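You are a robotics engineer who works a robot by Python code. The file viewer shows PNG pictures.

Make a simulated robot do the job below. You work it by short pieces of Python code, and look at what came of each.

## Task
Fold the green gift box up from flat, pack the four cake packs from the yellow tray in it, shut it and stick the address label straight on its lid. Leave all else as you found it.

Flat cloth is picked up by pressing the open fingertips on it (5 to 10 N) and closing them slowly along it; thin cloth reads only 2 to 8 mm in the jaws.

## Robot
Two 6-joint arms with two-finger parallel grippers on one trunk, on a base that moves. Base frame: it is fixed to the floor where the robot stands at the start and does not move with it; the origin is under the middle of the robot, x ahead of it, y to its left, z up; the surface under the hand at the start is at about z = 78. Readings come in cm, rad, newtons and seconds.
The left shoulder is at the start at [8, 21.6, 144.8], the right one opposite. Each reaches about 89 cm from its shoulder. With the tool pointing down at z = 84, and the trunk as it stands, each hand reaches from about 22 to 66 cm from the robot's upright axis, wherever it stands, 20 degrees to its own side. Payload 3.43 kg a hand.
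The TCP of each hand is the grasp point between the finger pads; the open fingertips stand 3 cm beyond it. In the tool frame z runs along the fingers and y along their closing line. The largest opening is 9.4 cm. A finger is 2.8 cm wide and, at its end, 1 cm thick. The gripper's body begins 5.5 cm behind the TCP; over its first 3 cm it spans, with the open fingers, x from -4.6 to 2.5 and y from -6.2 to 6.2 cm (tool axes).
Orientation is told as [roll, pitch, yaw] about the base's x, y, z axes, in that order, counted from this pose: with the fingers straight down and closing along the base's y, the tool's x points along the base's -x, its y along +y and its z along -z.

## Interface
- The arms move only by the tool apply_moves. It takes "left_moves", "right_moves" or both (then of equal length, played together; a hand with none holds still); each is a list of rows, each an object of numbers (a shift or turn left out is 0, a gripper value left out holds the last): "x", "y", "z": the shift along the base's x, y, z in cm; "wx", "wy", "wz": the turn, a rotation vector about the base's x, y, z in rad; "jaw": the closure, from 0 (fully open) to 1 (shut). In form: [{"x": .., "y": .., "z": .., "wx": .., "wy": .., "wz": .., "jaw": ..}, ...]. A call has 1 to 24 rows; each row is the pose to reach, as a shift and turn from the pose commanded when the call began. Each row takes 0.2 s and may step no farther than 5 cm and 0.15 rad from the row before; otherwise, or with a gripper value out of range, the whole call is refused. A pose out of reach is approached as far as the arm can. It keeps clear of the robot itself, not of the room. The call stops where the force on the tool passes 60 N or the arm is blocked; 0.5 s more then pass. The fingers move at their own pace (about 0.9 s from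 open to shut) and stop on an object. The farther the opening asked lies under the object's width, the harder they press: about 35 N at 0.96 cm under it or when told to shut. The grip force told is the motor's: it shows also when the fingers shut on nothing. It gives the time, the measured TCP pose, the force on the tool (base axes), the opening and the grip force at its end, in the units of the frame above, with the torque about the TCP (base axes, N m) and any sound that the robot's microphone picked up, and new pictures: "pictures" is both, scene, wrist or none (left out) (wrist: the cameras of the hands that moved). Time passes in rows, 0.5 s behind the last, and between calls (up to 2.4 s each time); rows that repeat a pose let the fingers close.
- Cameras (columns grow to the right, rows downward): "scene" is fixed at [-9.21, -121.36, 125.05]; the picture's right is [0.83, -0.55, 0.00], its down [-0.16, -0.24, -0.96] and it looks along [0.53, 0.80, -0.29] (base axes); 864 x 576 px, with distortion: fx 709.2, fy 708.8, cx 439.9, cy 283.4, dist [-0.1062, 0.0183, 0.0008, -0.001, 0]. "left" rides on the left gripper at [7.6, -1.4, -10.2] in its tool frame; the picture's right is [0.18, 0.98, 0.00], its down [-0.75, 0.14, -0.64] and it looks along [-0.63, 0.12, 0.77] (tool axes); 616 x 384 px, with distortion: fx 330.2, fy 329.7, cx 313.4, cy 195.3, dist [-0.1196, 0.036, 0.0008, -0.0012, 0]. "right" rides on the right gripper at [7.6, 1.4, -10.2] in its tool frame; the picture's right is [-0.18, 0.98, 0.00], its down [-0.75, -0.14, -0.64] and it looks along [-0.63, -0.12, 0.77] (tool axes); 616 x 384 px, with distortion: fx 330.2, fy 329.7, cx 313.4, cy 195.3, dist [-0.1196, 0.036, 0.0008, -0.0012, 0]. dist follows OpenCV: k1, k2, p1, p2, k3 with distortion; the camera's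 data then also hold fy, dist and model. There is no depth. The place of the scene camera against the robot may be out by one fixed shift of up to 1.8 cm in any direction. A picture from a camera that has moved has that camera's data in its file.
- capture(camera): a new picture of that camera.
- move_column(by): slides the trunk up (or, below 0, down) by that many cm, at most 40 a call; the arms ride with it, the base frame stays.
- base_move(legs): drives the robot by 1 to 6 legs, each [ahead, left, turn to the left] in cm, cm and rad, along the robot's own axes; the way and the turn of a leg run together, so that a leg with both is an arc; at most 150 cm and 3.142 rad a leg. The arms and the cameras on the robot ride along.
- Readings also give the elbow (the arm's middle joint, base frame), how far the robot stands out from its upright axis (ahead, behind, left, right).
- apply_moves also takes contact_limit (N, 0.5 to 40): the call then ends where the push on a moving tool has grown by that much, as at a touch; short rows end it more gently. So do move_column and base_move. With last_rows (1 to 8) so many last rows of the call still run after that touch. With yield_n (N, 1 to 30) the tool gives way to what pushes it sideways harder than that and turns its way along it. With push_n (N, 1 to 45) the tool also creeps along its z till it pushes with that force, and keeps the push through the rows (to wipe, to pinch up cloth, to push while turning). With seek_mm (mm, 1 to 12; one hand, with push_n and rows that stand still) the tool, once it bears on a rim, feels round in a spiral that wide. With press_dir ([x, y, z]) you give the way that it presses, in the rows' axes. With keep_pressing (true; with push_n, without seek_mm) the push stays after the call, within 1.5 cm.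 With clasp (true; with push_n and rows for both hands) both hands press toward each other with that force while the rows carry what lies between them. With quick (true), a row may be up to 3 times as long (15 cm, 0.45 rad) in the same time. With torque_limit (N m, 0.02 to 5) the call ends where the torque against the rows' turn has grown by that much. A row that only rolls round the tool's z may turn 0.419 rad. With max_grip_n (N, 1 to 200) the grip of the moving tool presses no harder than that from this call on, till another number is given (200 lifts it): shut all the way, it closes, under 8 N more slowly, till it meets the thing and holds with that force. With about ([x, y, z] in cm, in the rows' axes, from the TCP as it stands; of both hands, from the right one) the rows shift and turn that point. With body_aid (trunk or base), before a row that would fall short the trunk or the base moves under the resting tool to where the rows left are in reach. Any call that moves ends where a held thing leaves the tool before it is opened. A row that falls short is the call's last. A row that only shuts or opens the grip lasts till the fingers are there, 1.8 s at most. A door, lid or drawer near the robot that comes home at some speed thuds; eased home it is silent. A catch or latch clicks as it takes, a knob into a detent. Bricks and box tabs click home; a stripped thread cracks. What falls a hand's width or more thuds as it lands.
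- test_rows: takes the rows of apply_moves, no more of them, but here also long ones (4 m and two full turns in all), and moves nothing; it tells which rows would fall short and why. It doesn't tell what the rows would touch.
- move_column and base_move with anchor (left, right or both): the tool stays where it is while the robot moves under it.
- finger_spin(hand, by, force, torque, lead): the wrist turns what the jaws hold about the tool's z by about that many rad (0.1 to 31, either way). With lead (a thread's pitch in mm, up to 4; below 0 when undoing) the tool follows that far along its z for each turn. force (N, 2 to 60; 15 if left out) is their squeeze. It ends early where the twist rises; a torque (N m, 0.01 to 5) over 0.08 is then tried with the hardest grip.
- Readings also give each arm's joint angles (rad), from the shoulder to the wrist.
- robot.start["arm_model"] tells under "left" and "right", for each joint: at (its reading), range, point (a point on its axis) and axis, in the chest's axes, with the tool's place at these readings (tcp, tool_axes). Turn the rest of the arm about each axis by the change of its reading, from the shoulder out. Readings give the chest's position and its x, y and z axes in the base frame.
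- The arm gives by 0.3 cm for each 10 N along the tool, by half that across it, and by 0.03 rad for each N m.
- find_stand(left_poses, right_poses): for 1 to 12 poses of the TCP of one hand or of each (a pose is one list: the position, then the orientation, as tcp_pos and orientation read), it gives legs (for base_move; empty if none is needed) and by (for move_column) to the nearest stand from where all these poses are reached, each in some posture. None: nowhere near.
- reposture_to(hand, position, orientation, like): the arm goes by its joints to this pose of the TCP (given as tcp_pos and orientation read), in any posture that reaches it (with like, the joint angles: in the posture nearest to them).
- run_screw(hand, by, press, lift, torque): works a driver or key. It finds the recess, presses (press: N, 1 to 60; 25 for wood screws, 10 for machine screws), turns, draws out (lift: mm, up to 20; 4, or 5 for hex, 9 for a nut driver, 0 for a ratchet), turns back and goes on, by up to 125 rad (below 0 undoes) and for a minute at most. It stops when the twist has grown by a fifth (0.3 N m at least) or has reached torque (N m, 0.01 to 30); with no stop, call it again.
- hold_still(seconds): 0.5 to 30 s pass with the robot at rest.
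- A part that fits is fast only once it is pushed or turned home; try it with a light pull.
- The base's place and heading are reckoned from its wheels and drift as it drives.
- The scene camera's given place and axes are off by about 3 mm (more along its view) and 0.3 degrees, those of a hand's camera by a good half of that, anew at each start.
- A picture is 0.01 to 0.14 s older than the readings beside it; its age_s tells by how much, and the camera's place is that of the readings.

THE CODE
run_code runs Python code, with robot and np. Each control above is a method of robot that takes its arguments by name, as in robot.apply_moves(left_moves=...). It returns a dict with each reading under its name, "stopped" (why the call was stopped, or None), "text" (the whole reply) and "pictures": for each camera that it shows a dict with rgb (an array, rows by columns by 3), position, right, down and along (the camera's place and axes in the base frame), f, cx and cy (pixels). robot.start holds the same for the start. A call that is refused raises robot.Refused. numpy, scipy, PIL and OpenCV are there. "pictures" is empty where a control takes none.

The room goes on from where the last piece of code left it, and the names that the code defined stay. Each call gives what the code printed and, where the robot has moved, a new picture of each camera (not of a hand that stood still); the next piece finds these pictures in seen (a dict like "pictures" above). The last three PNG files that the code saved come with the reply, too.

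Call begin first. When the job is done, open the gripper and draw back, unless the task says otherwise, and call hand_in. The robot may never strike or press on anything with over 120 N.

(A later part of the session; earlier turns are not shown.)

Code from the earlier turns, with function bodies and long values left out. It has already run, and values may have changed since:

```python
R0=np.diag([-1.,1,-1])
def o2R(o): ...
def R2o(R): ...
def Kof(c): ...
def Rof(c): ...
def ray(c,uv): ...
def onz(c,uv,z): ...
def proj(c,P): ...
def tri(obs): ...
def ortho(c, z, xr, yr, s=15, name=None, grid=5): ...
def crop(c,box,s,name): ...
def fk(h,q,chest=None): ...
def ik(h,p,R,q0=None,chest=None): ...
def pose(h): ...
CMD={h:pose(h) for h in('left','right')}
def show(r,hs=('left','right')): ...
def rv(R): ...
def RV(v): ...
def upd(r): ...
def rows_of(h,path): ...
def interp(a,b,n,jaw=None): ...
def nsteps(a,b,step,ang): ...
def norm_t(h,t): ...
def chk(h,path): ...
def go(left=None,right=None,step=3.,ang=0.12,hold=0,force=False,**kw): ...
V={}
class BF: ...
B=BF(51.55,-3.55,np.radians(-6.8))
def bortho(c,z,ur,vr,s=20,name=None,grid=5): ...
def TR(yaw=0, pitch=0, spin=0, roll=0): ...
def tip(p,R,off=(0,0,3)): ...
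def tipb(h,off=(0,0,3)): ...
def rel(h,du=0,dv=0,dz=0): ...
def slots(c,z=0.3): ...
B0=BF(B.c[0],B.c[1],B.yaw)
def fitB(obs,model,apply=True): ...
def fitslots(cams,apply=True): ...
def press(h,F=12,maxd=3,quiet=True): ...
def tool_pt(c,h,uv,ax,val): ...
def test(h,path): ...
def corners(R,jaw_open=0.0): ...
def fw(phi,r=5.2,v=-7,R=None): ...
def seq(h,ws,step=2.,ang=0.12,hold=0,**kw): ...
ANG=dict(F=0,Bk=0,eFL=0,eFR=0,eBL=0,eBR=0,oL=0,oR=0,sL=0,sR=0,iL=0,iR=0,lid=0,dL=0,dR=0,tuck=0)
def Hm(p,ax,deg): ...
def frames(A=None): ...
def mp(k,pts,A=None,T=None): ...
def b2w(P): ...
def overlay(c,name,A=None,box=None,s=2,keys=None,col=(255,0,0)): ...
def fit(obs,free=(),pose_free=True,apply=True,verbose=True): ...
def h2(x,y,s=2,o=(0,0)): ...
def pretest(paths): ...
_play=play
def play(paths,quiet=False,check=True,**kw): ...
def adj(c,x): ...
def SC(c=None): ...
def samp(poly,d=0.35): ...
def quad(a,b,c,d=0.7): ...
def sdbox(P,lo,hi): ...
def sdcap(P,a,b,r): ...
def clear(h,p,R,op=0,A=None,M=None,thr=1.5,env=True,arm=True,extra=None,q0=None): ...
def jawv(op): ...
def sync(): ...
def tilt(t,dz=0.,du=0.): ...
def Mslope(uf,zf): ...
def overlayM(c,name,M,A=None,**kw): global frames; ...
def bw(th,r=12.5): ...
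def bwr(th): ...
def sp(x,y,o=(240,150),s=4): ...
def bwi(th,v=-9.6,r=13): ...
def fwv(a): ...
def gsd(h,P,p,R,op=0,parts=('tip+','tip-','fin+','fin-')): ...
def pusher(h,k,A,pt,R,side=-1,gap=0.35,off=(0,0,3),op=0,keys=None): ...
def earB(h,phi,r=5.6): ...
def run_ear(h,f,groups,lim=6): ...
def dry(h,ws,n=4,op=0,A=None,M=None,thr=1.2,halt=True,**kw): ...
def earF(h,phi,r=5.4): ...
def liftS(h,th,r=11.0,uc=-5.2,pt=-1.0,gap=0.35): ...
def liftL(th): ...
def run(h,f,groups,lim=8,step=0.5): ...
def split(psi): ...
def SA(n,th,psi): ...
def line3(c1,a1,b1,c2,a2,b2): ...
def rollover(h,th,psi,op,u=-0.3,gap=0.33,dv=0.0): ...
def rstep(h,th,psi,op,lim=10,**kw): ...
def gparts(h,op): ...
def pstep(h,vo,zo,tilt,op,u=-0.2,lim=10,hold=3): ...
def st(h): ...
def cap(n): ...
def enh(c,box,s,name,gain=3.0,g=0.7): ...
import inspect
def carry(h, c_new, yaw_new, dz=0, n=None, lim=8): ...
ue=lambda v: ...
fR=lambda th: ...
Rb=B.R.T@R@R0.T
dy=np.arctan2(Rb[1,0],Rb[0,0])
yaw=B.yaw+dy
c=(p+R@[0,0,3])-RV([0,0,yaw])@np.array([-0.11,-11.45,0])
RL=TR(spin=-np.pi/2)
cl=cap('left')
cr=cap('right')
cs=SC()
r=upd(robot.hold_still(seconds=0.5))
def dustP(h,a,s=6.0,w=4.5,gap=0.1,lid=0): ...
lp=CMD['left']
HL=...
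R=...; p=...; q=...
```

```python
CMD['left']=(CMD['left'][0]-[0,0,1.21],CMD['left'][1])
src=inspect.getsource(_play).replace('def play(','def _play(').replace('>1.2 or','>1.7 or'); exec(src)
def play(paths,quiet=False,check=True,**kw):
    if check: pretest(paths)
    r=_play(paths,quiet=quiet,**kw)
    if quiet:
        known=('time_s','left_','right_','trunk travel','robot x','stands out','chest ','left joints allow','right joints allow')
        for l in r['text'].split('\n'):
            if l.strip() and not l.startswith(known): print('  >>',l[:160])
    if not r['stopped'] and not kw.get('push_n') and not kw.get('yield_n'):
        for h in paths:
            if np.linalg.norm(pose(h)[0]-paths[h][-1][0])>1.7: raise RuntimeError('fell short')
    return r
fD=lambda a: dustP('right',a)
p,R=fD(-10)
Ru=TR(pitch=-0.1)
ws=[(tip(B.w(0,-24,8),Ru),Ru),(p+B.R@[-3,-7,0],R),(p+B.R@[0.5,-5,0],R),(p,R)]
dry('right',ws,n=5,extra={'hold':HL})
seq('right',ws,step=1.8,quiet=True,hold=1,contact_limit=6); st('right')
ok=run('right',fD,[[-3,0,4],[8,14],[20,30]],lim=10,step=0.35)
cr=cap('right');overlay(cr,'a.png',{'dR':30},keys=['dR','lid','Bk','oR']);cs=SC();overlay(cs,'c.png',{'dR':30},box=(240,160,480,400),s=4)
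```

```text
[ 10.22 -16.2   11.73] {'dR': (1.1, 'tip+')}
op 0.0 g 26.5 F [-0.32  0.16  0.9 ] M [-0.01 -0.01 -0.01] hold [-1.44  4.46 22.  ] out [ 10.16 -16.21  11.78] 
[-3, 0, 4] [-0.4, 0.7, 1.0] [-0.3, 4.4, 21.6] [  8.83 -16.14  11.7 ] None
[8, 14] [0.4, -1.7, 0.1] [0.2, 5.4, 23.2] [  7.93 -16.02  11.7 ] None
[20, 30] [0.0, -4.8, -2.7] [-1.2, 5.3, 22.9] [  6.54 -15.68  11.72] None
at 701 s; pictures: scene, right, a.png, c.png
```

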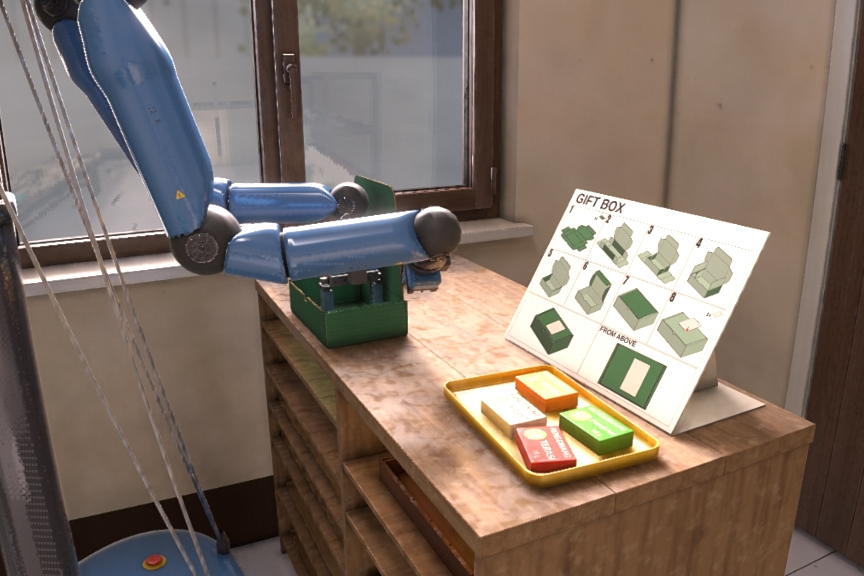

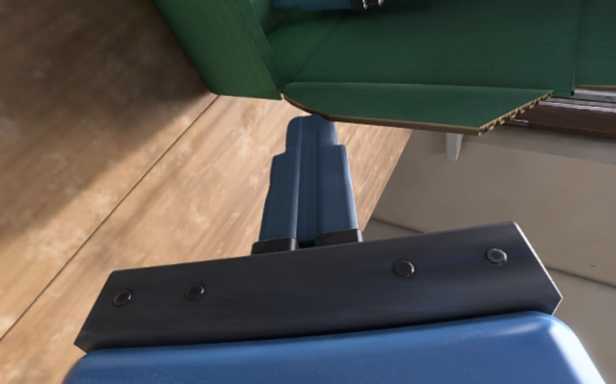

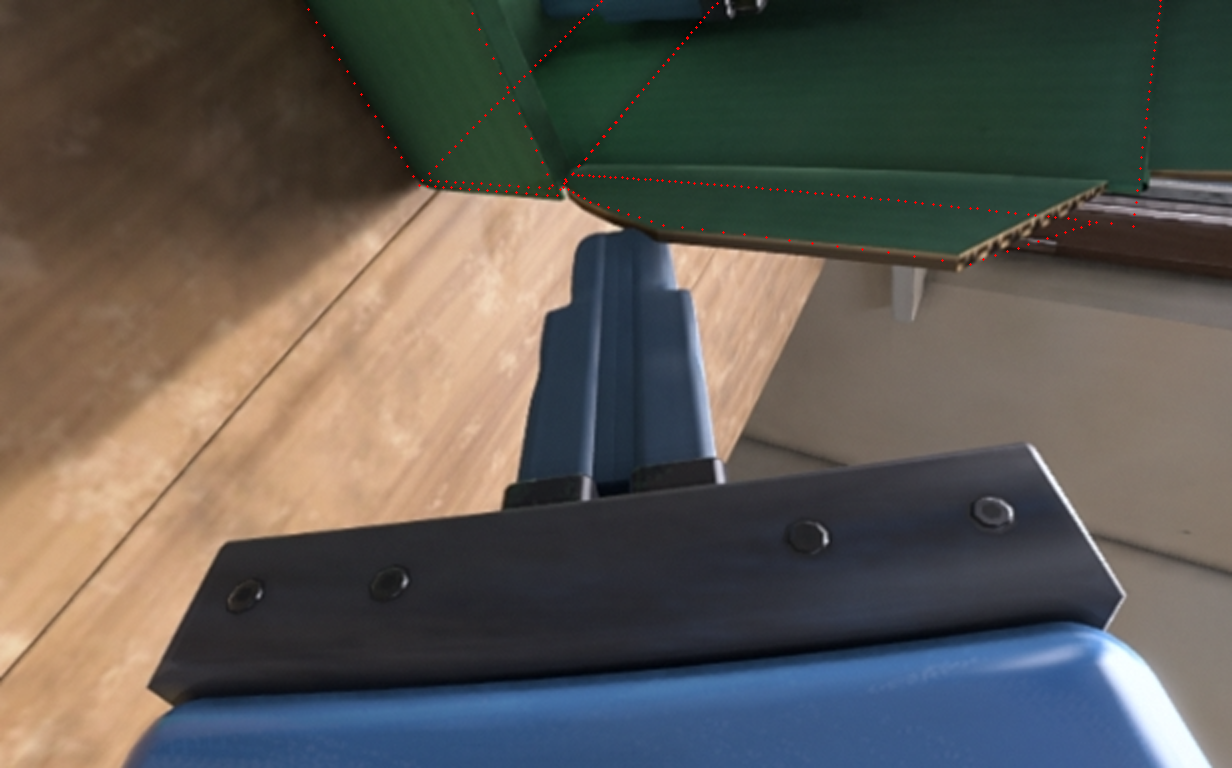

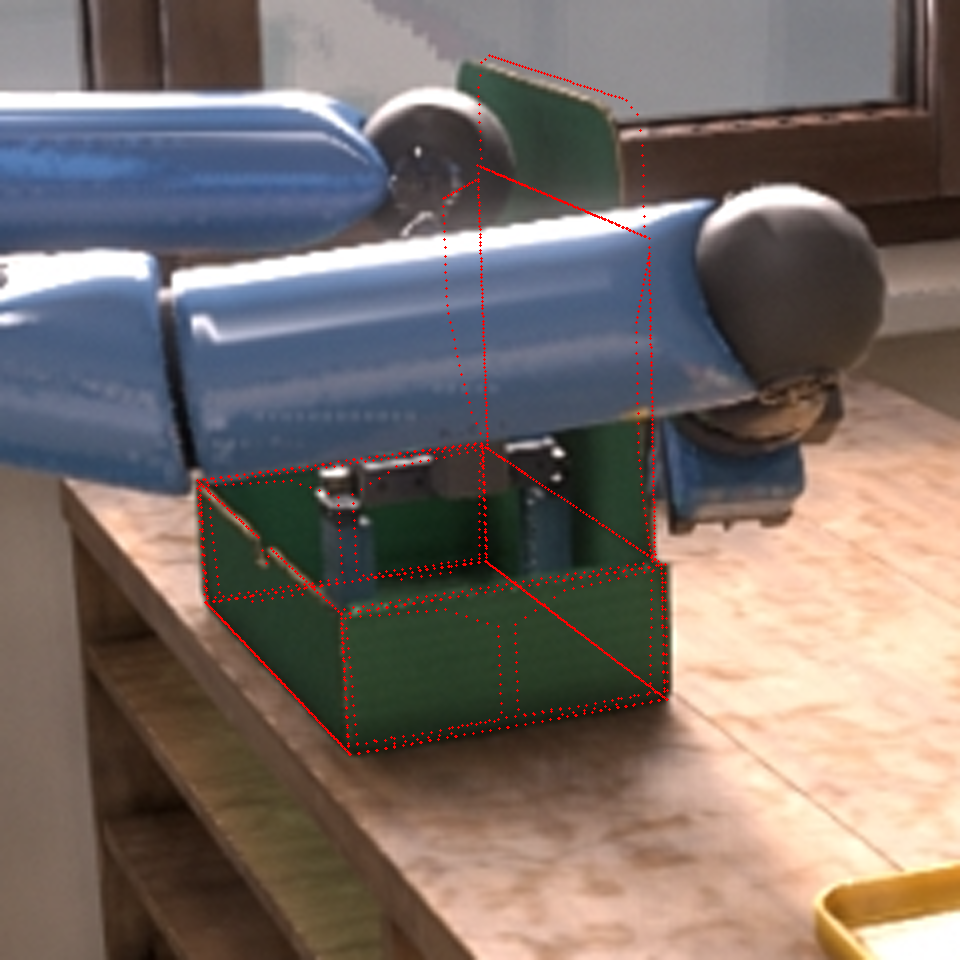

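```python
fD=lambda a: dustP('right',a,s=7.2,w=4.0,lid=np.interp(a,[0,20,60,100],[0,4,3,0]))
seq('right',[(rel('right',du=1.8,dv=-0.3),)],step=0.5,quiet=True,hold=1); st('right')
p,R=fD(0); seq('right',[(p+B.R@[0.3,0,0],R)],step=0.4,quiet=True,hold=1,contact_limit=6); st('right')
ok=run('right',fD,[[10,20],[30,38],[46,54,60]],lim=10,step=0.35)
cr=cap('right');overlay(cr,'a.png',{'dR':60,'lid':3},keys=['dR','lid','Bk','oR'])
```

```text
op 0.0 g 26.0 F [-0.31 -4.17 -2.9 ] M [-0.13 -0.03  0.03] hold [-2.04  5.3  22.8 ] out [  8.48 -15.98  11.68] 
op 0.0 g 26.1 F [-0.07  0.6   0.6 ] M [0.02 0.03 0.03] hold [-0.98  4.01 22.5 ] out [  9.52 -15.54  12.94] 
[10, 20] [1.8, -1.1, 0.0] [-0.8, 4.1, 21.9] [  7.16 -15.48  12.82] None
[30, 38] [2.7, -2.0, -0.6] [1.0, 4.6, 22.4] [  6.08 -14.87  12.77] None
[46, 54, 60] [0.4, -4.3, 0.4] [0.5, 4.6, 22.1] [  5.03 -13.86  12.74] None
at 709 s; pictures: scene, right, a.png
```

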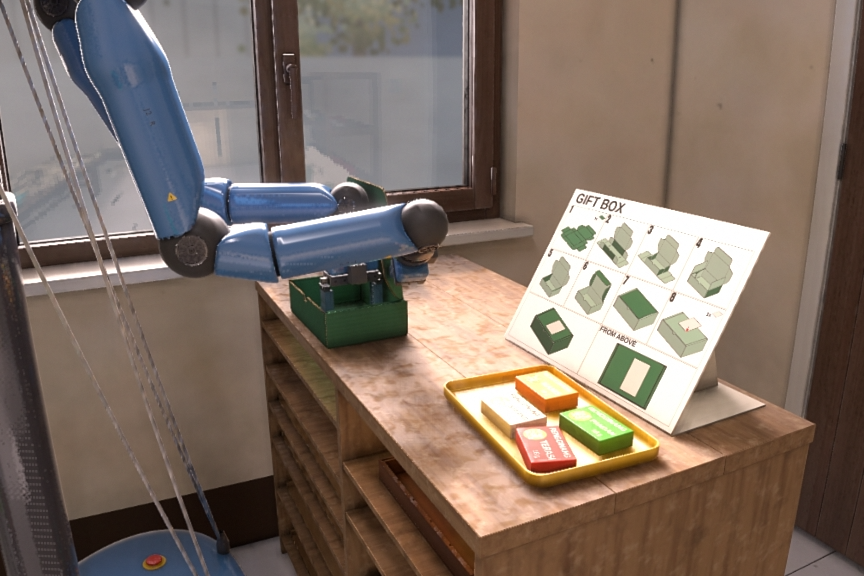

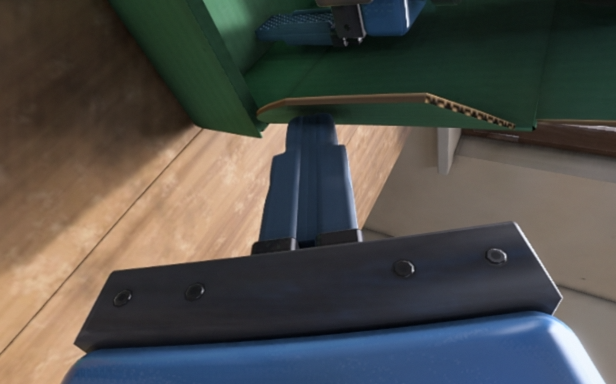

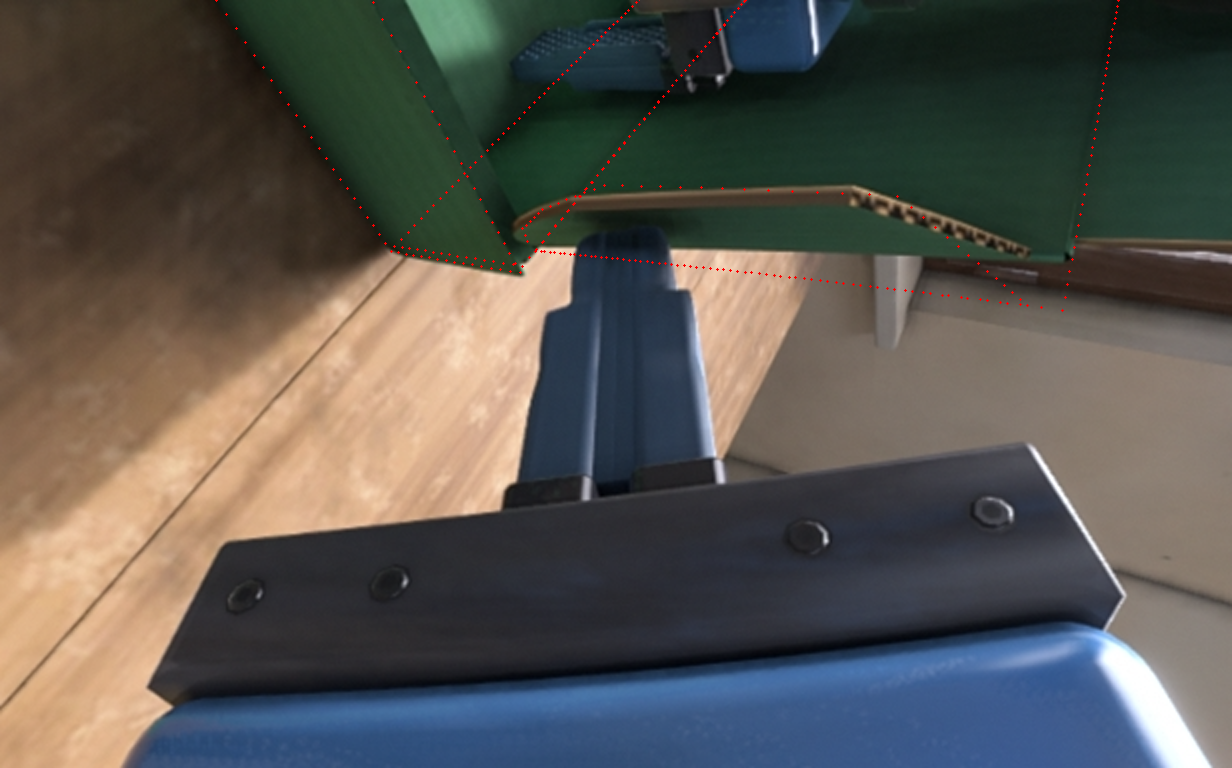

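```python
fD=lambda a: dustP('right',a,s=7.2,w=4.0,lid=np.interp(a,[0,20,60,100],[0,4,5,0]))
ok=run('right',fD,[[66,72,78],[85,92,100],[106,112],[118,125]],lim=10,step=0.35)
cr=cap('right');overlay(cr,'a.png',{'dR':125,'lid':0},keys=['dR','lid','Bk','oR']);V['d125']=cr
```

```text
[66, 72, 78] [2.0, -1.6, -0.1] [-1.7, 5.2, 22.4] [  2.7  -12.85  12.67] None
[85, 92, 100] [-0.4, -1.7, 0.2] [-0.5, 4.9, 22.3] [  1.95 -10.4   12.93] None
[106, 112] [-0.2, -3.0, 1.3] [0.4, 5.4, 21.5] [ 2.22 -9.6  12.96] None
[118, 125] [-1.0, -3.6, 0.5] [-0.7, 4.8, 21.7] [ 2.65 -8.61 12.98] None
at 717 s; pictures: scene, right, a.png
```

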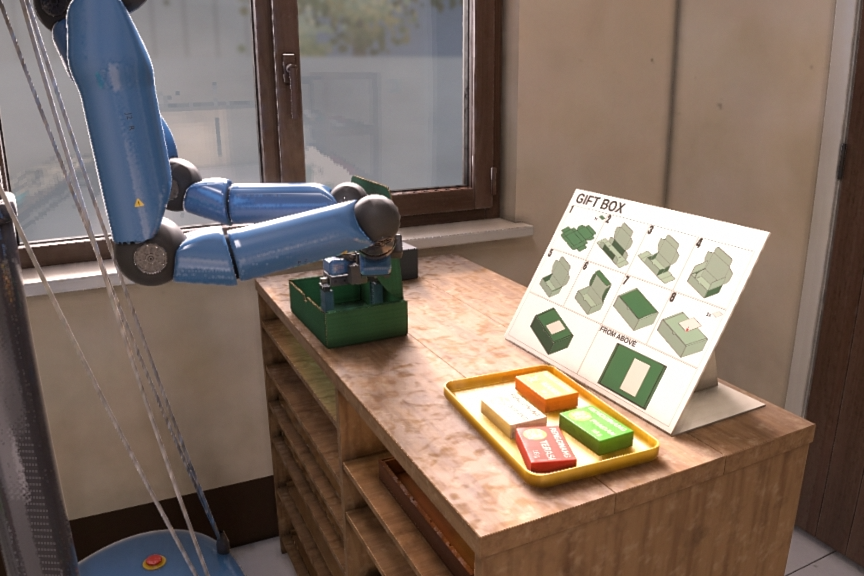

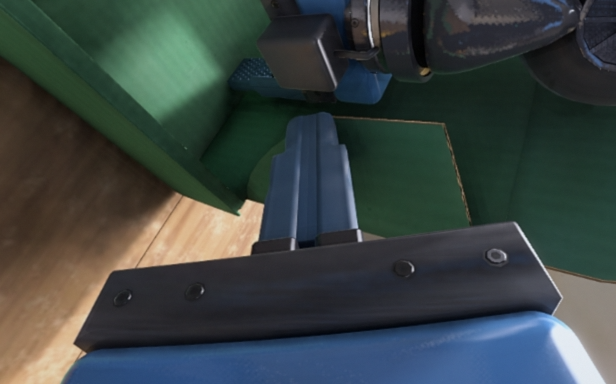

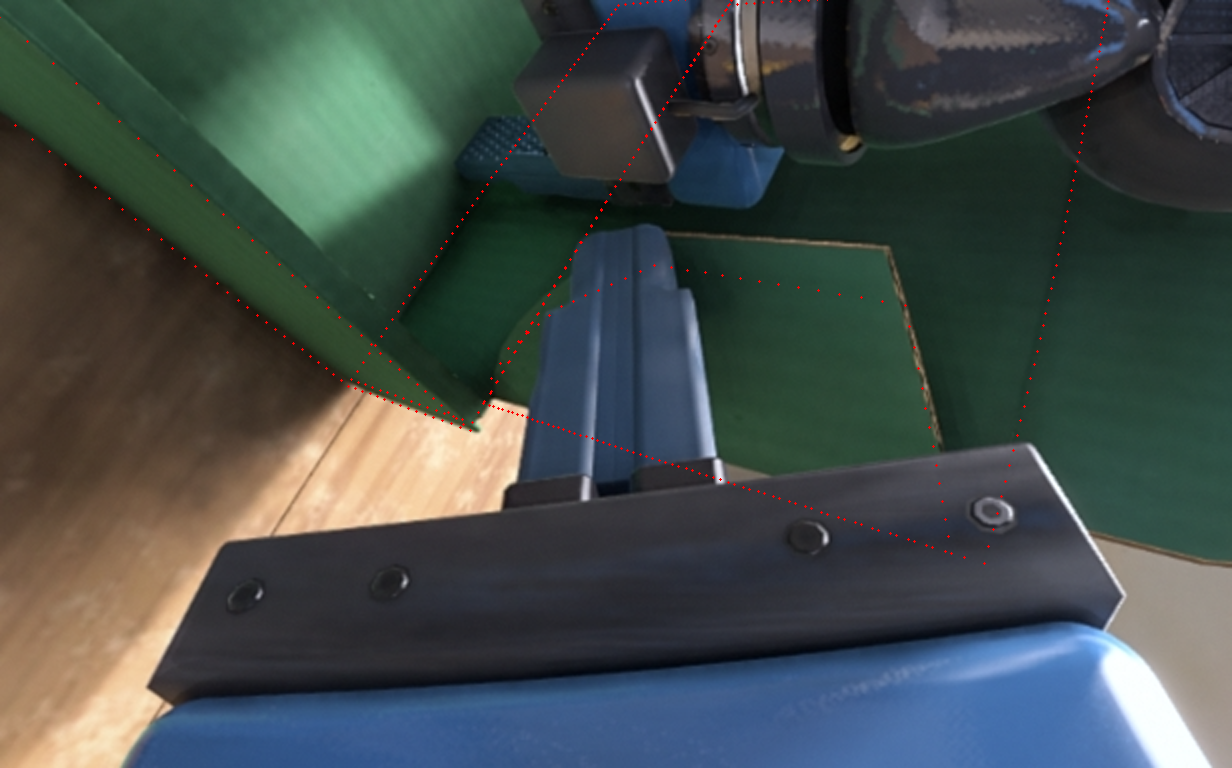

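```python
V['s125']=SC()
seq('right',[fD(a) for a in (110,95,85)]+[(fD(85)[0]+B.R@[0,-3,1.5],fD(85)[1])],step=0.6,quiet=True,hold=2); st('right')
cr=cap('right');overlay(cr,'a.png',{'dR':90,'lid':4},keys=['dR','lid','Bk','oR','tuck']);cs=SC();overlay(cs,'c.png',{'dR':90,'lid':4},box=(240,160,480,400),s=4)
```

```text
op 0.0 g 26.3 F [-0.23  0.16  0.26] M [-0.02 -0.03  0.  ] hold [-0.88  3.76 21.7 ] out [  1.69 -14.86  14.33]
at 720 s; pictures: scene, right, a.png, c.png
```

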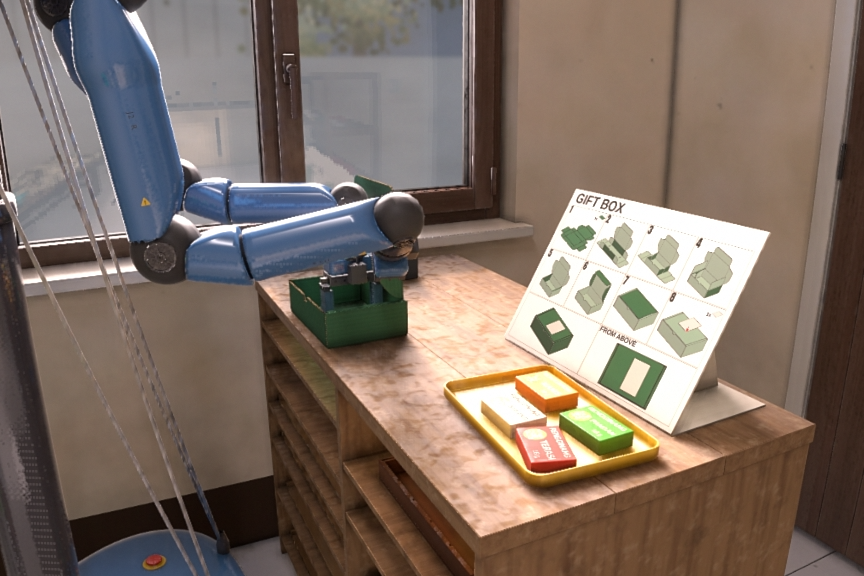

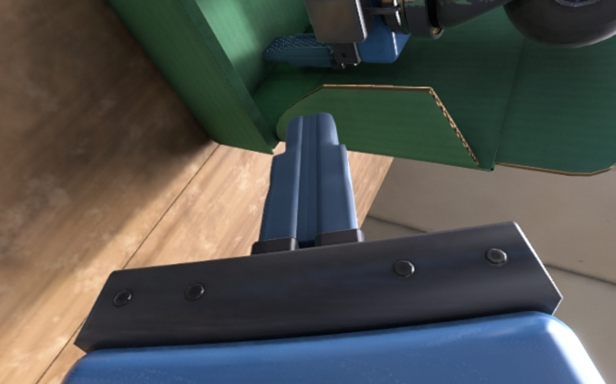

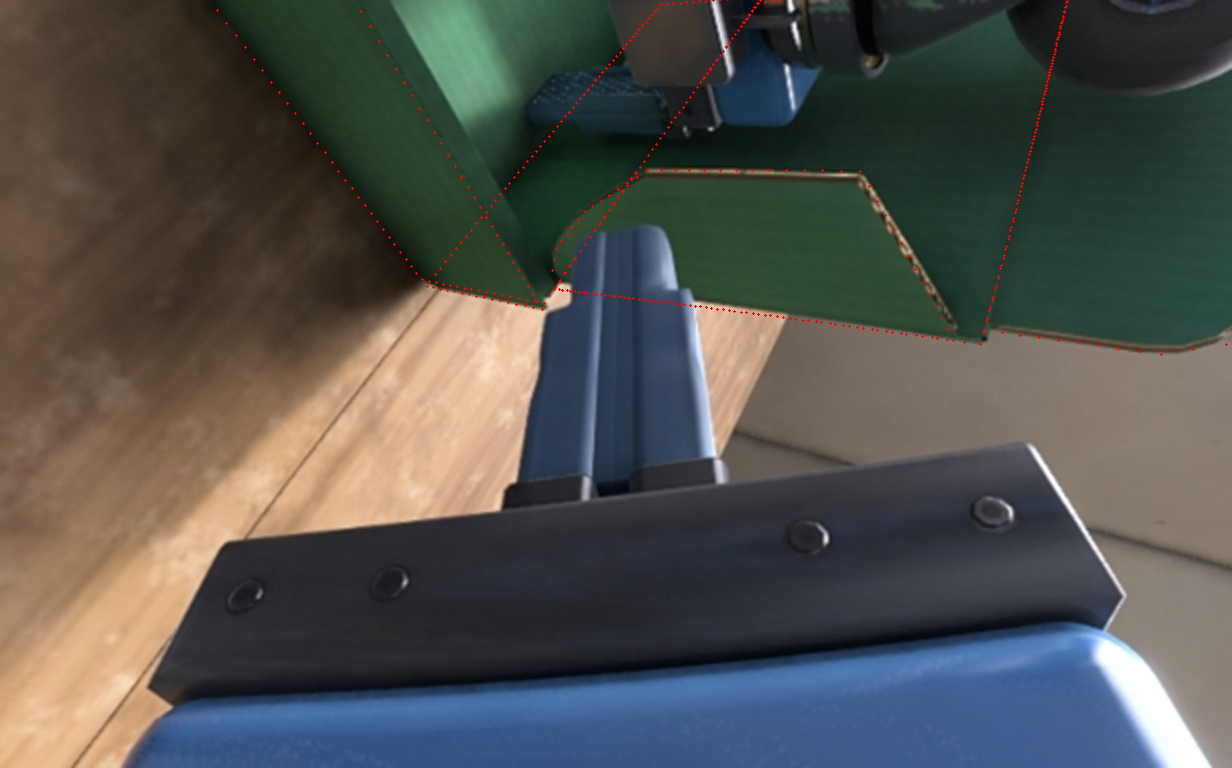

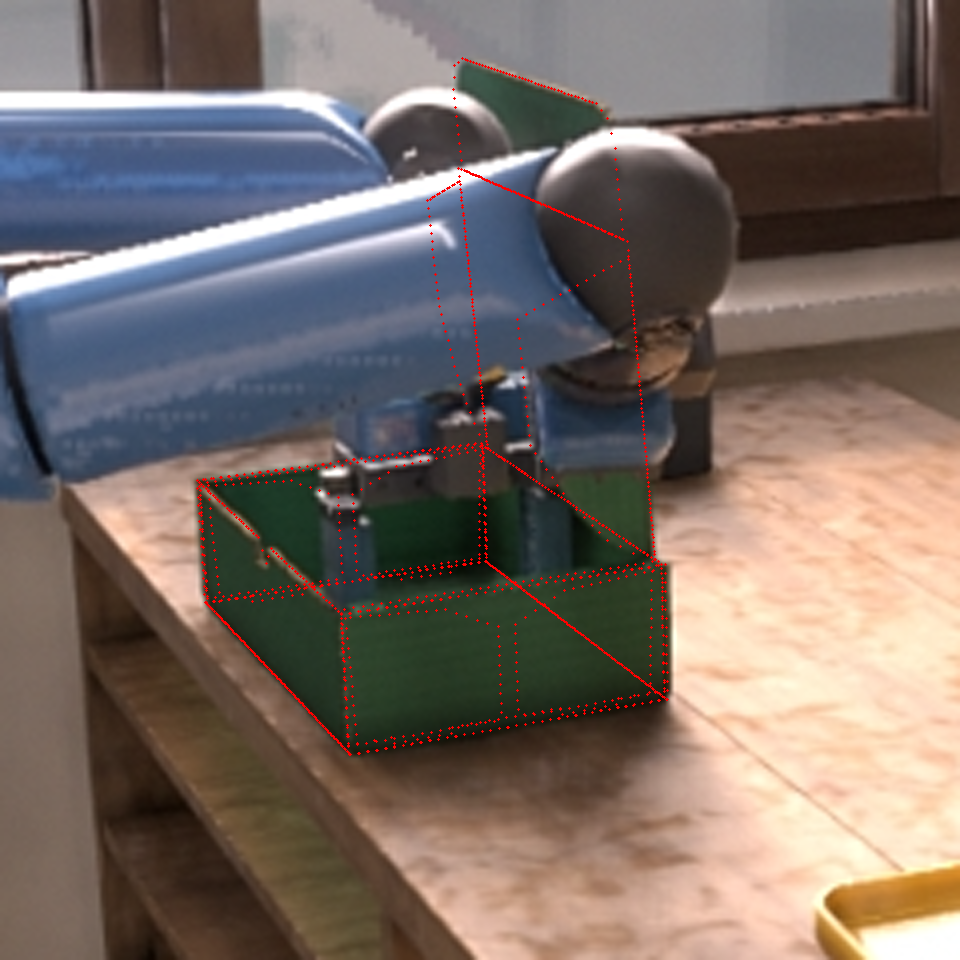

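```python
fit([(V['d125'],'dR',(26.6,-16.35),h2(889,246)),(V['d125'],'tuck',(33.3,-10.35),h2(1232,563))],free=['dR','lid'],pose_free=False,apply=False)
ANG['dR']=90;ANG['lid']=4
fit([(cr,'dR',(26.6,-16.35),h2(860,176)),(cr,'dR',(20.8,-16.35),h2(646,173)),(cr,'lid',(29.2,-10.85),h2(985,339)),(cr,'tuck',(33.3,-10.35),h2(1165,349))],free=['dR','lid'],pose_free=False)
Ru=TR(pitch=-0.25)
seq('right',[(rel('right',du=-3,dv=-5),),(tip(B.w(-4,-25,6),Ru),Ru)],quiet=True,hold=1,contact_limit=6)
seq('left',[(rel('left',dz=1.9),)],step=0.5,quiet=True,hold=1); sync()
seq('left',[(tip(B.w(-0.8,0,2.5),RL),RL)],step=0.6,quiet=True,hold=1,contact_limit=4); st('left')
r=upd(robot.move_column(by=6.5,contact_limit=5)); r=upd(robot.hold_still(seconds=0.5)); sync(); print(r['chest position'],tipb('left'),tipb('right'))
Rl=TR(pitch=-0.1); RR=TR(spin=np.pi/2)
ws=[(tip(B.w(-3,6,9.5),RL),RL,1.0),(tip(B.w(-4,24,10),Rl),Rl,1.0)]
dry('left',ws,n=5,op=8.6); seq('left',ws,quiet=True,hold=1,contact_limit=6); st('left')
ws=[(tip(B.w(-6,-16,10),TR(spin=0.8)),TR(spin=0.8),jawv(8.6)),(tip(B.w(-4,0,9.5),RR),RR),(tip(B.w(-0.5,1,8.5),RR),RR)]
dry('right',ws,n=5,op=8.6); seq('right',ws,quiet=True,hold=1,contact_limit=6); st('right')
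cr=cap('right');overlay(cr,'a.png');cl=cap('left');overlay(cl,'b.png')
```

```text
dpose [0. 0.] 0.0 {'dR': -223.3, 'lid': 6.7} res [0.1 7.7] B0 [-4.3  0.2] 0.0
dpose [0. 0.] 0.0 {'dR': 88.4, 'lid': 4.3} res [2.1 1.4 3.  2.2] B0 [-4.3  0.2] 0.0
op 8.63 g 0.0 F [-0.61  0.03  0.4 ] M [ 0.01 -0.04  0.  ] hold [ 0.12 -0.19 -0.2 ] out [3.78 0.11 2.52] 
[-0.5, -0.51, 144.59] [-0.5   0.16  8.94] [ -3.88 -24.92  12.46]
op 0.0 g 17.6 F [-0.81  0.   -0.3 ] M [0.   0.05 0.03] hold [ 0.08  0.21 -1.3 ] out [-4.14 23.95 10.03] 
    [-5.2 -9.6  9.8] {'dR': (0.18, 'body')}
    [-4.8 -6.4  9.7] {'dR': (0.95, 'body')}
    [-0.5  1.   8.5] {'lid': (0.82, 'body'), 'tuck': (0.75, 'body')}
Traceback (most recent call last):
  File "code131", line 13, in <module>
    dry('right',ws,n=5,op=8.6); seq('right',ws,quiet=True,hold=1,contact_limit=6); st('right')
    ~~~^^^^^^^^^^^^^^^^^^^^^^^
  File "code67", line 13, in dry
    if bad and halt: raise RuntimeError('dry run: too close')
                     ^^^^^^^^^^^^^^^^^^^^^^^^^^^^^^^^^^^^^^^^
RuntimeError: dry run: too close
at 745 s; pictures: scene, right, left
```

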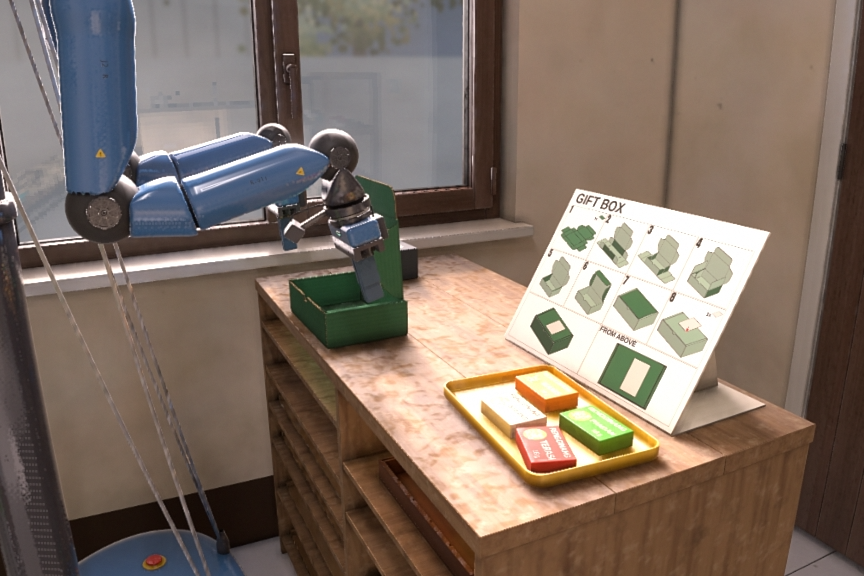

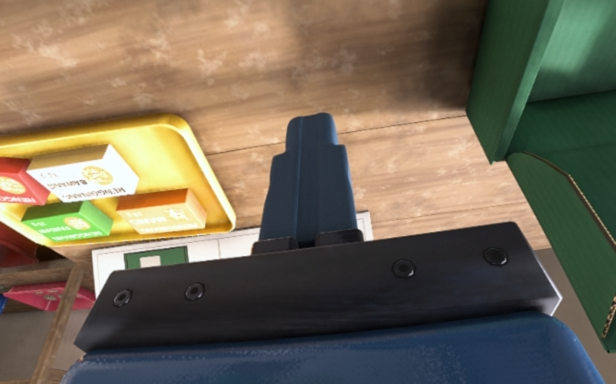

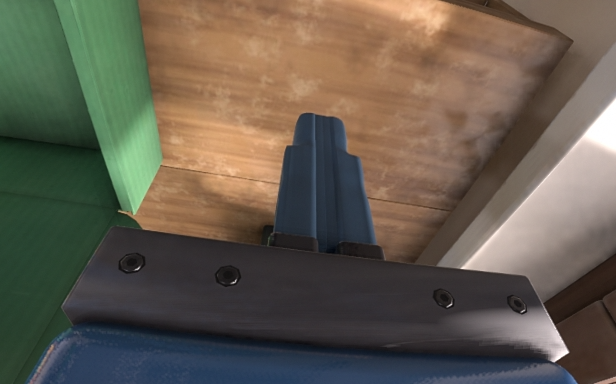

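```python
Rn=TR(pitch=-0.05)
ws=[(tip(B.w(-6.5,-16,10),Rn),Rn,jawv(8.6)),(tip(B.w(-6,0,9.5),Rn),Rn),(tip(B.w(-4,1.5,9.5),RR),RR),(tip(B.w(-0.8,1.5,8.5),RR),RR)]
dry('right',ws,n=5,op=8.6); seq('right',ws,quiet=True,hold=2,contact_limit=6); st('right')
cr=cap('right');overlay(cr,'a.png')
r=upd(robot.move_column(by=-6.5,contact_limit=5)); r=upd(robot.hold_still(seconds=0.5)); sync(); print(r['chest position'],tipb('left'),tipb('right'))
ws=[(tip(B.w(0.6,1.2,1.0),RR),RR)]
dry('right',ws,n=3,op=8.6,halt=False)
```

```text
[-0.8  1.5  8.5] {'lid': (1.12, 'body'), 'tuck': (1.05, 'body')}
op 8.51 g 0.0 F [ 0.52  0.39 -0.38] M [ 0.   -0.02  0.  ] hold [-0.24 -0.16  0.28] out [3.36 1.52 8.5 ] 
[-0.57, -0.44, 138.43] [-4.15 23.98  3.63] [-0.74  1.48  2.04]
    [-0.29  1.38  1.69] {'lid': (1.08, 'body')}
    [0.15 1.29 1.35] {'lid': (0.65, 'body')}
    [0.6 1.2 1. ] {'bot': (0.92, 'tip+'), 'Bk': (1.2, 'fin-'), 'lid': (0.22, 'body'), 'tuck': (0.89, 'fore'), 'table': (1.0, 'tip+')}
at 766 s; pictures: scene, right, left, a.png
```

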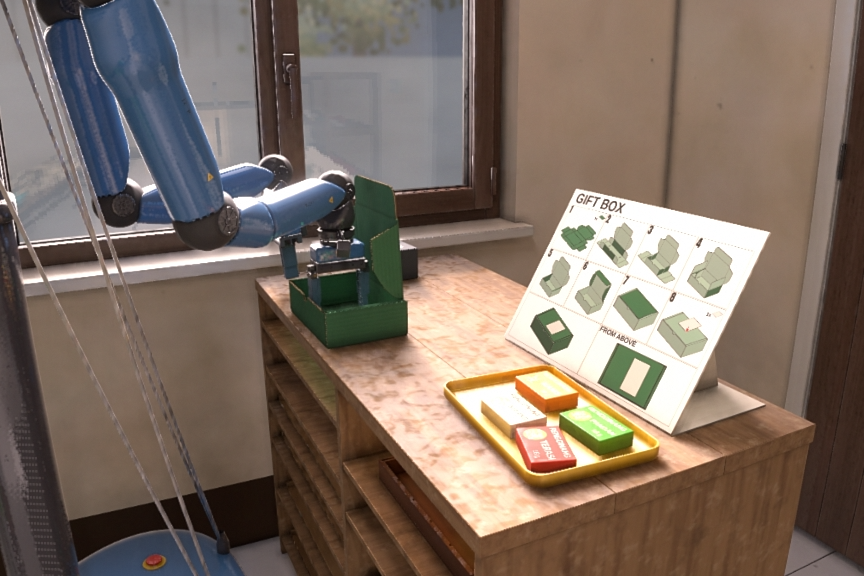

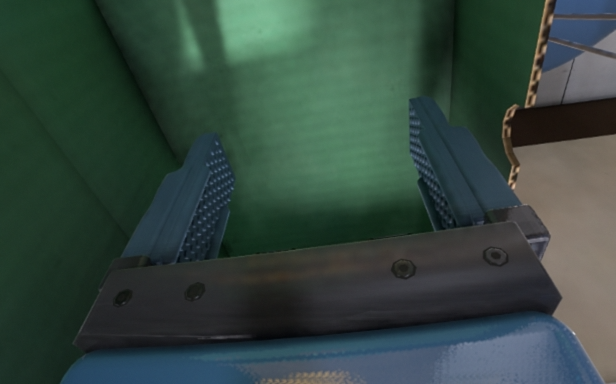

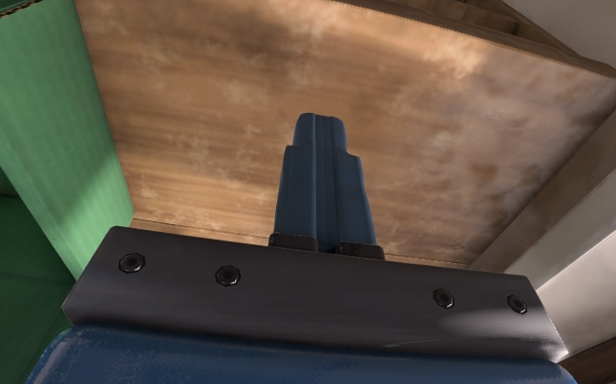

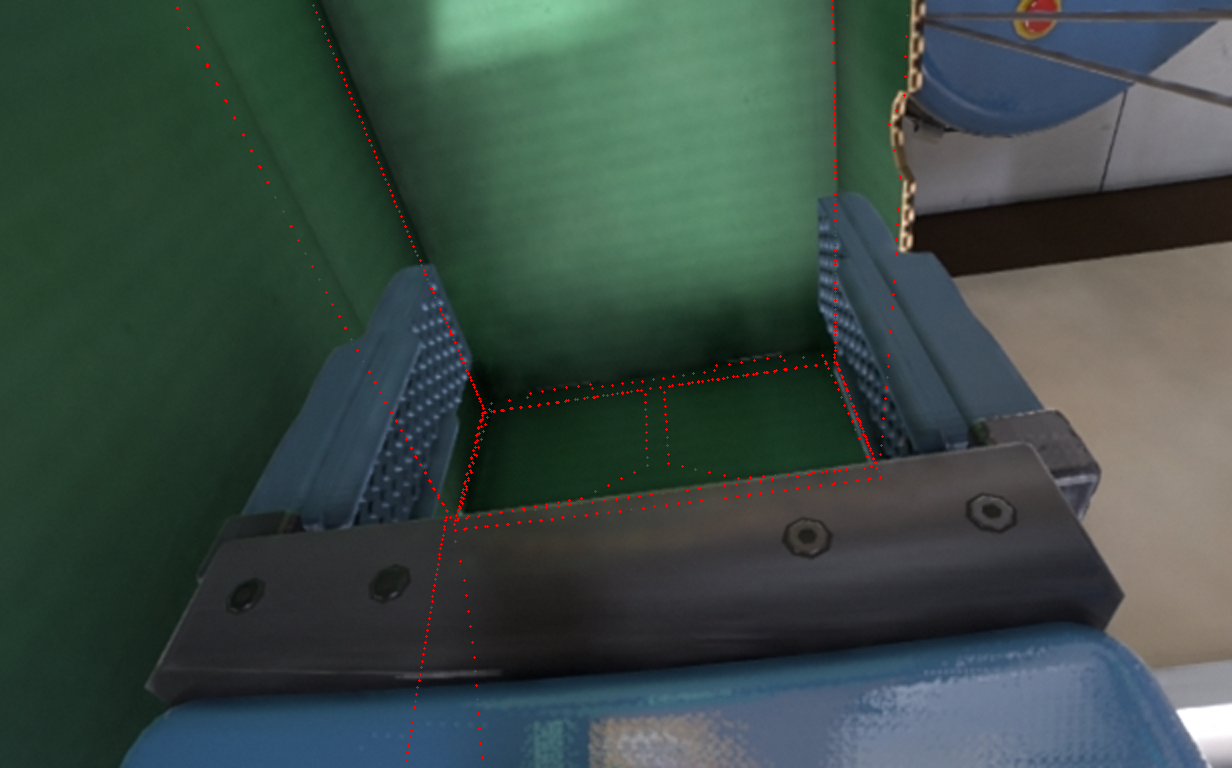

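```python
seq('right',[(tip(B.w(0.8,1.2,1.0),RR),RR)],step=0.5,quiet=True,hold=1,contact_limit=4); st('right')
press('right',33)
def handpts(h,op):
    p,R=CMD[h]
    return np.concatenate([ (np.array(np.meshgrid(*[np.linspace(a,b,6) for a,b in zip(lo,hi)])).reshape(3,-1).T)@R.T+p for lo,hi in gparts(h,op).values()])
HR=handpts('right',8.6)
lidf=lambda a: np.interp(a,[0,20,60,100],[4.3,6,7,6.5])
fL=lambda a: dustP('left',a,s=7.2,w=4.0,lid=lidf(a))
q=None
for a in (-10,0,20,45,60,75,90,105,120,133):
    p,R=fL(a); q,e=ik('left',p,R,q)
    print(a,B.b(p+R@[0,0,3]).round(1),q.round(2),clear('left',p,R,0,{'dL':max(a,0),'lid':lidf(a)},thr=3,q0=q,extra={'hold':HR}))
p,R=fL(-10); Ru=TR(pitch=-0.1)
wsL=[(tip(B.w(-2,24,8),Ru),Ru),(p+B.R@[-3,7,0.5],R),(p+B.R@[0.5,5,0],R),(p,R)]
dry('left',wsL,n=5,extra={'hold':HR},thr=2.5,halt=False)
test('left',[(w[0],w[1],None) for w in wsL]+[(*fL(a),None) for a in (20,60,90,133)])
```

```text
op 8.51 g 0.2 F [-0.02  0.2   0.4 ] M [-0.    0.02 -0.01] hold [-0.74 -0.59  0.3 ] out [5.09 1.18 1.17] 
  >> stopped in row 6 (right hand): the force on the tool changed by as much as was asked; the commanded pose now lies on the row's line, as far along as the tool go
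touch right [0.86 1.17 0.22]
F [-2.7, -4.9, 23.8]
-10 [ 9.8 15.7 13. ] [ 0.21  0.43  0.    1.13  1.01 -1.64 -0.04] {'dL': (1.1, 'tip+')}
0 [ 8.8 15.7 12.9] [ 0.22  0.4   0.    1.18  1.01 -1.65 -0.03] {'dL': (0.1, 'tip+')}
20 [ 6.9 15.5 12.8] [ 0.22  0.35  0.    1.26  1.01 -1.68 -0.03] {'dL': (0.11, 'tip+')}
45 [ 5.2 14.5 12.6] [ 0.21  0.31  0.    1.32  1.01 -1.7  -0.02] {'dL': (0.1, 'tip-')}
60 [ 4.5 13.6 12.4] [ 0.2   0.29  0.    1.34  1.02 -1.7  -0.01] {'lid': (2.66, 'tip-'), 'dL': (0.1, 'tip-')}
75 [ 2.6 13.1 12.4] [ 0.21  0.21  0.    1.45  1.02 -1.7   0.03] {'dL': (0.11, 'tip-')}
90 [ 1.1 11.4 12.4] [ 0.18  0.13  0.    1.55  1.02 -1.66  0.08] {'dL': (0.11, 'tip-')}
105 [ 1.2 10.  12.4] [ 0.14  0.11  0.    1.58  1.01 -1.6   0.12] {'dL': (0.1, 'tip-')}
120 [ 1.7  8.8 12.5] [ 0.11  0.09  0.    1.6   1.01 -1.55  0.16] {'dL': (0.1, 'tip-'), 'hold': (2.42, 'tip-')}
133 [ 2.2  8.  12.5] [ 0.08  0.09  0.    1.6   1.   -1.51  0.18] {'dL': (0.11, 'tip-'), 'hold': (1.72, 'tip-')}
    [10.15 18.7  13.02] {'dL': (2.4, 'tip-')}
    [10.05 17.7  13.02] {'dL': (1.83, 'tip-')}
    [ 9.95 16.7  13.02] {'dL': (1.45, 'tip+')}
    [ 9.85 15.7  13.02] {'dL': (1.1, 'tip+')}
every row is in reach
at 770 s; pictures: scene, right
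```

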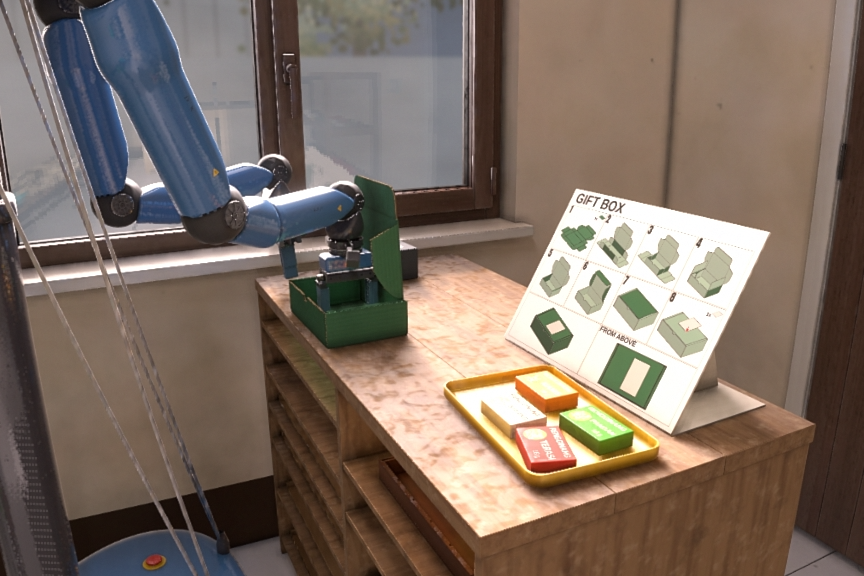

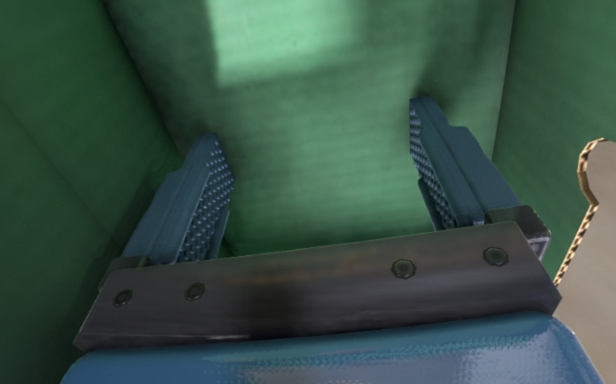

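```python
r=seq('left',wsL,step=1.8,quiet=True,hold=1,contact_limit=6); st('left')
ok=(not r['stopped']) and run('left',fL,[[-3,0,6],[12,20],[30,38],[46,54,60]],lim=10,step=0.35)
cl=cap('left');overlay(cl,'a.png',{'dL':60,'lid':7},keys=['dL','lid','Bk','oL','tuck'])
```

```text
op 0.0 g 17.6 F [-0.22  0.17 -0.2 ] M [ 0.    0.   -0.01] hold [-0.94 -3.94 22.8 ] out [ 9.76 15.6  12.92] 
[-3, 0, 6] [0.5, 0.6, 0.4] [-0.5, -4.7, 22.7] [ 8.31 15.74 12.93] None
[12, 20] [1.1, 0.9, 0.4] [-1.3, -5.0, 23.0] [ 6.92 15.38 12.85] None
[30, 38] [2.4, 1.1, 1.2] [-1.2, -6.0, 22.7] [ 5.74 14.81 12.73] None
[46, 54, 60] [1.8, 3.0, -0.4] [-2.4, -5.4, 23.5] [ 4.58 13.71 12.39] None
at 787 s; pictures: scene, left, a.png
```

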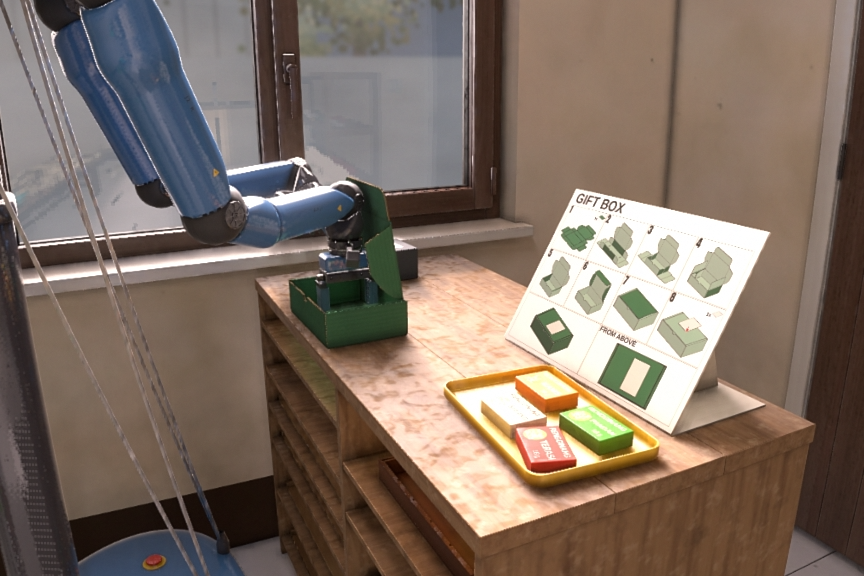

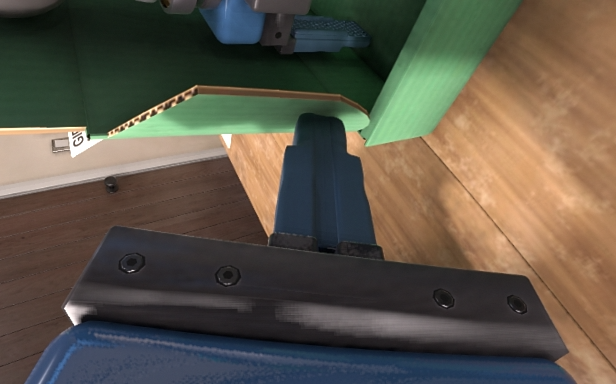

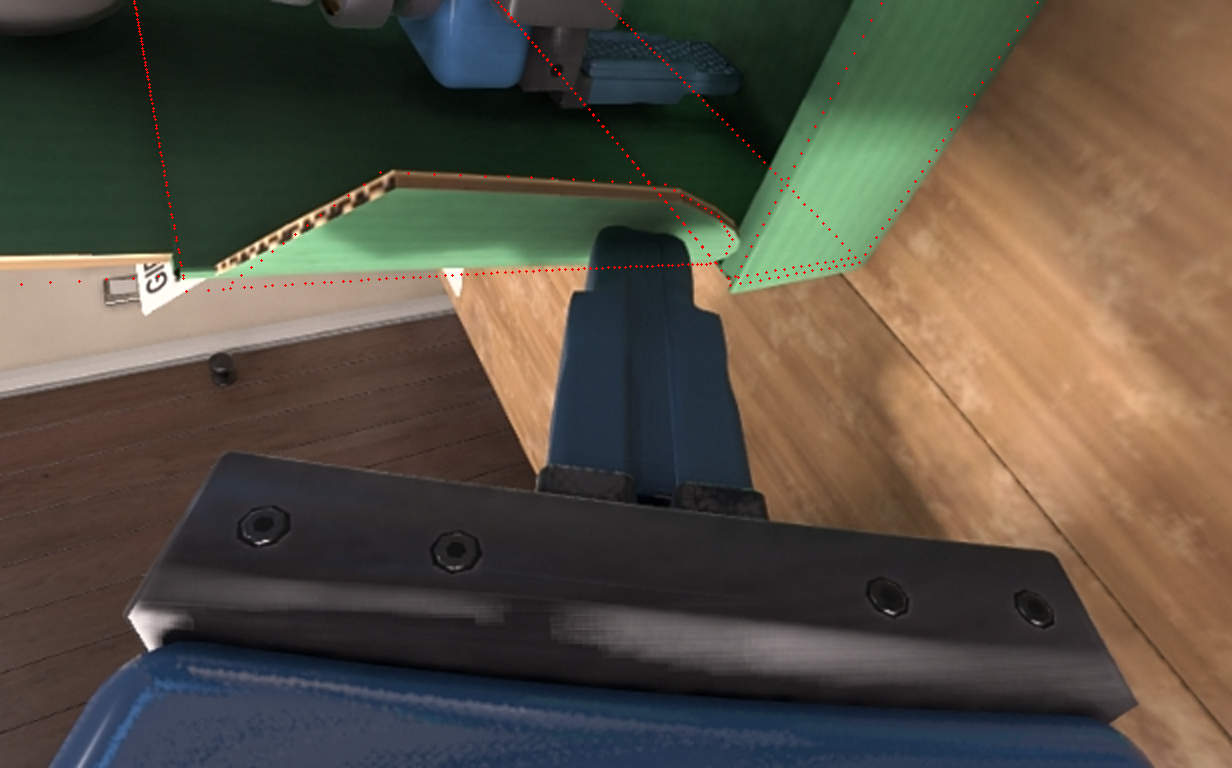

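```python
ok=run('left',fL,[[66,72,78],[85,92,100],[106,112],[118,125,132]],lim=10,step=0.35)
V['l132']=cap('left');overlay(V['l132'],'b.png',{'dL':132,'lid':6.5},keys=['dL','lid','Bk','oL','tuck'])
seq('left',[fL(a) for a in (115,95,80)]+[(fL(80)[0]+B.R@[-0.5,2.5,1.5],fL(80)[1])],step=0.6,quiet=True,hold=2); st('left')
cl=cap('left');overlay(cl,'a.png',{'dL':85,'lid':5},keys=['dL','lid','Bk','oL','tuck'])
```

```text
[66, 72, 78] [2.6, 0.8, 0.8] [-2.1, -5.2, 23.6] [ 2.18 12.85 12.43] None
[85, 92, 100] [0.2, 1.7, 1.6] [-1.2, -5.3, 23.6] [ 1.22 10.38 12.49] None
[106, 112] [-0.2, 2.2, 0.5] [-1.3, -5.0, 22.2] [ 1.38  9.42 12.49] None
[118, 125, 132] [-0.9, 3.9, 0.5] [-0.6, -5.5, 22.9] [ 2.18  8.07 12.6 ] None
op 0.0 g 17.4 F [-0.11 -0.08  0.  ] M [-0.    0.01  0.  ] hold [-0.7  -4.15 22.85] out [ 1.49 15.   13.84]
at 799 s; pictures: scene, left, b.png, a.png
```

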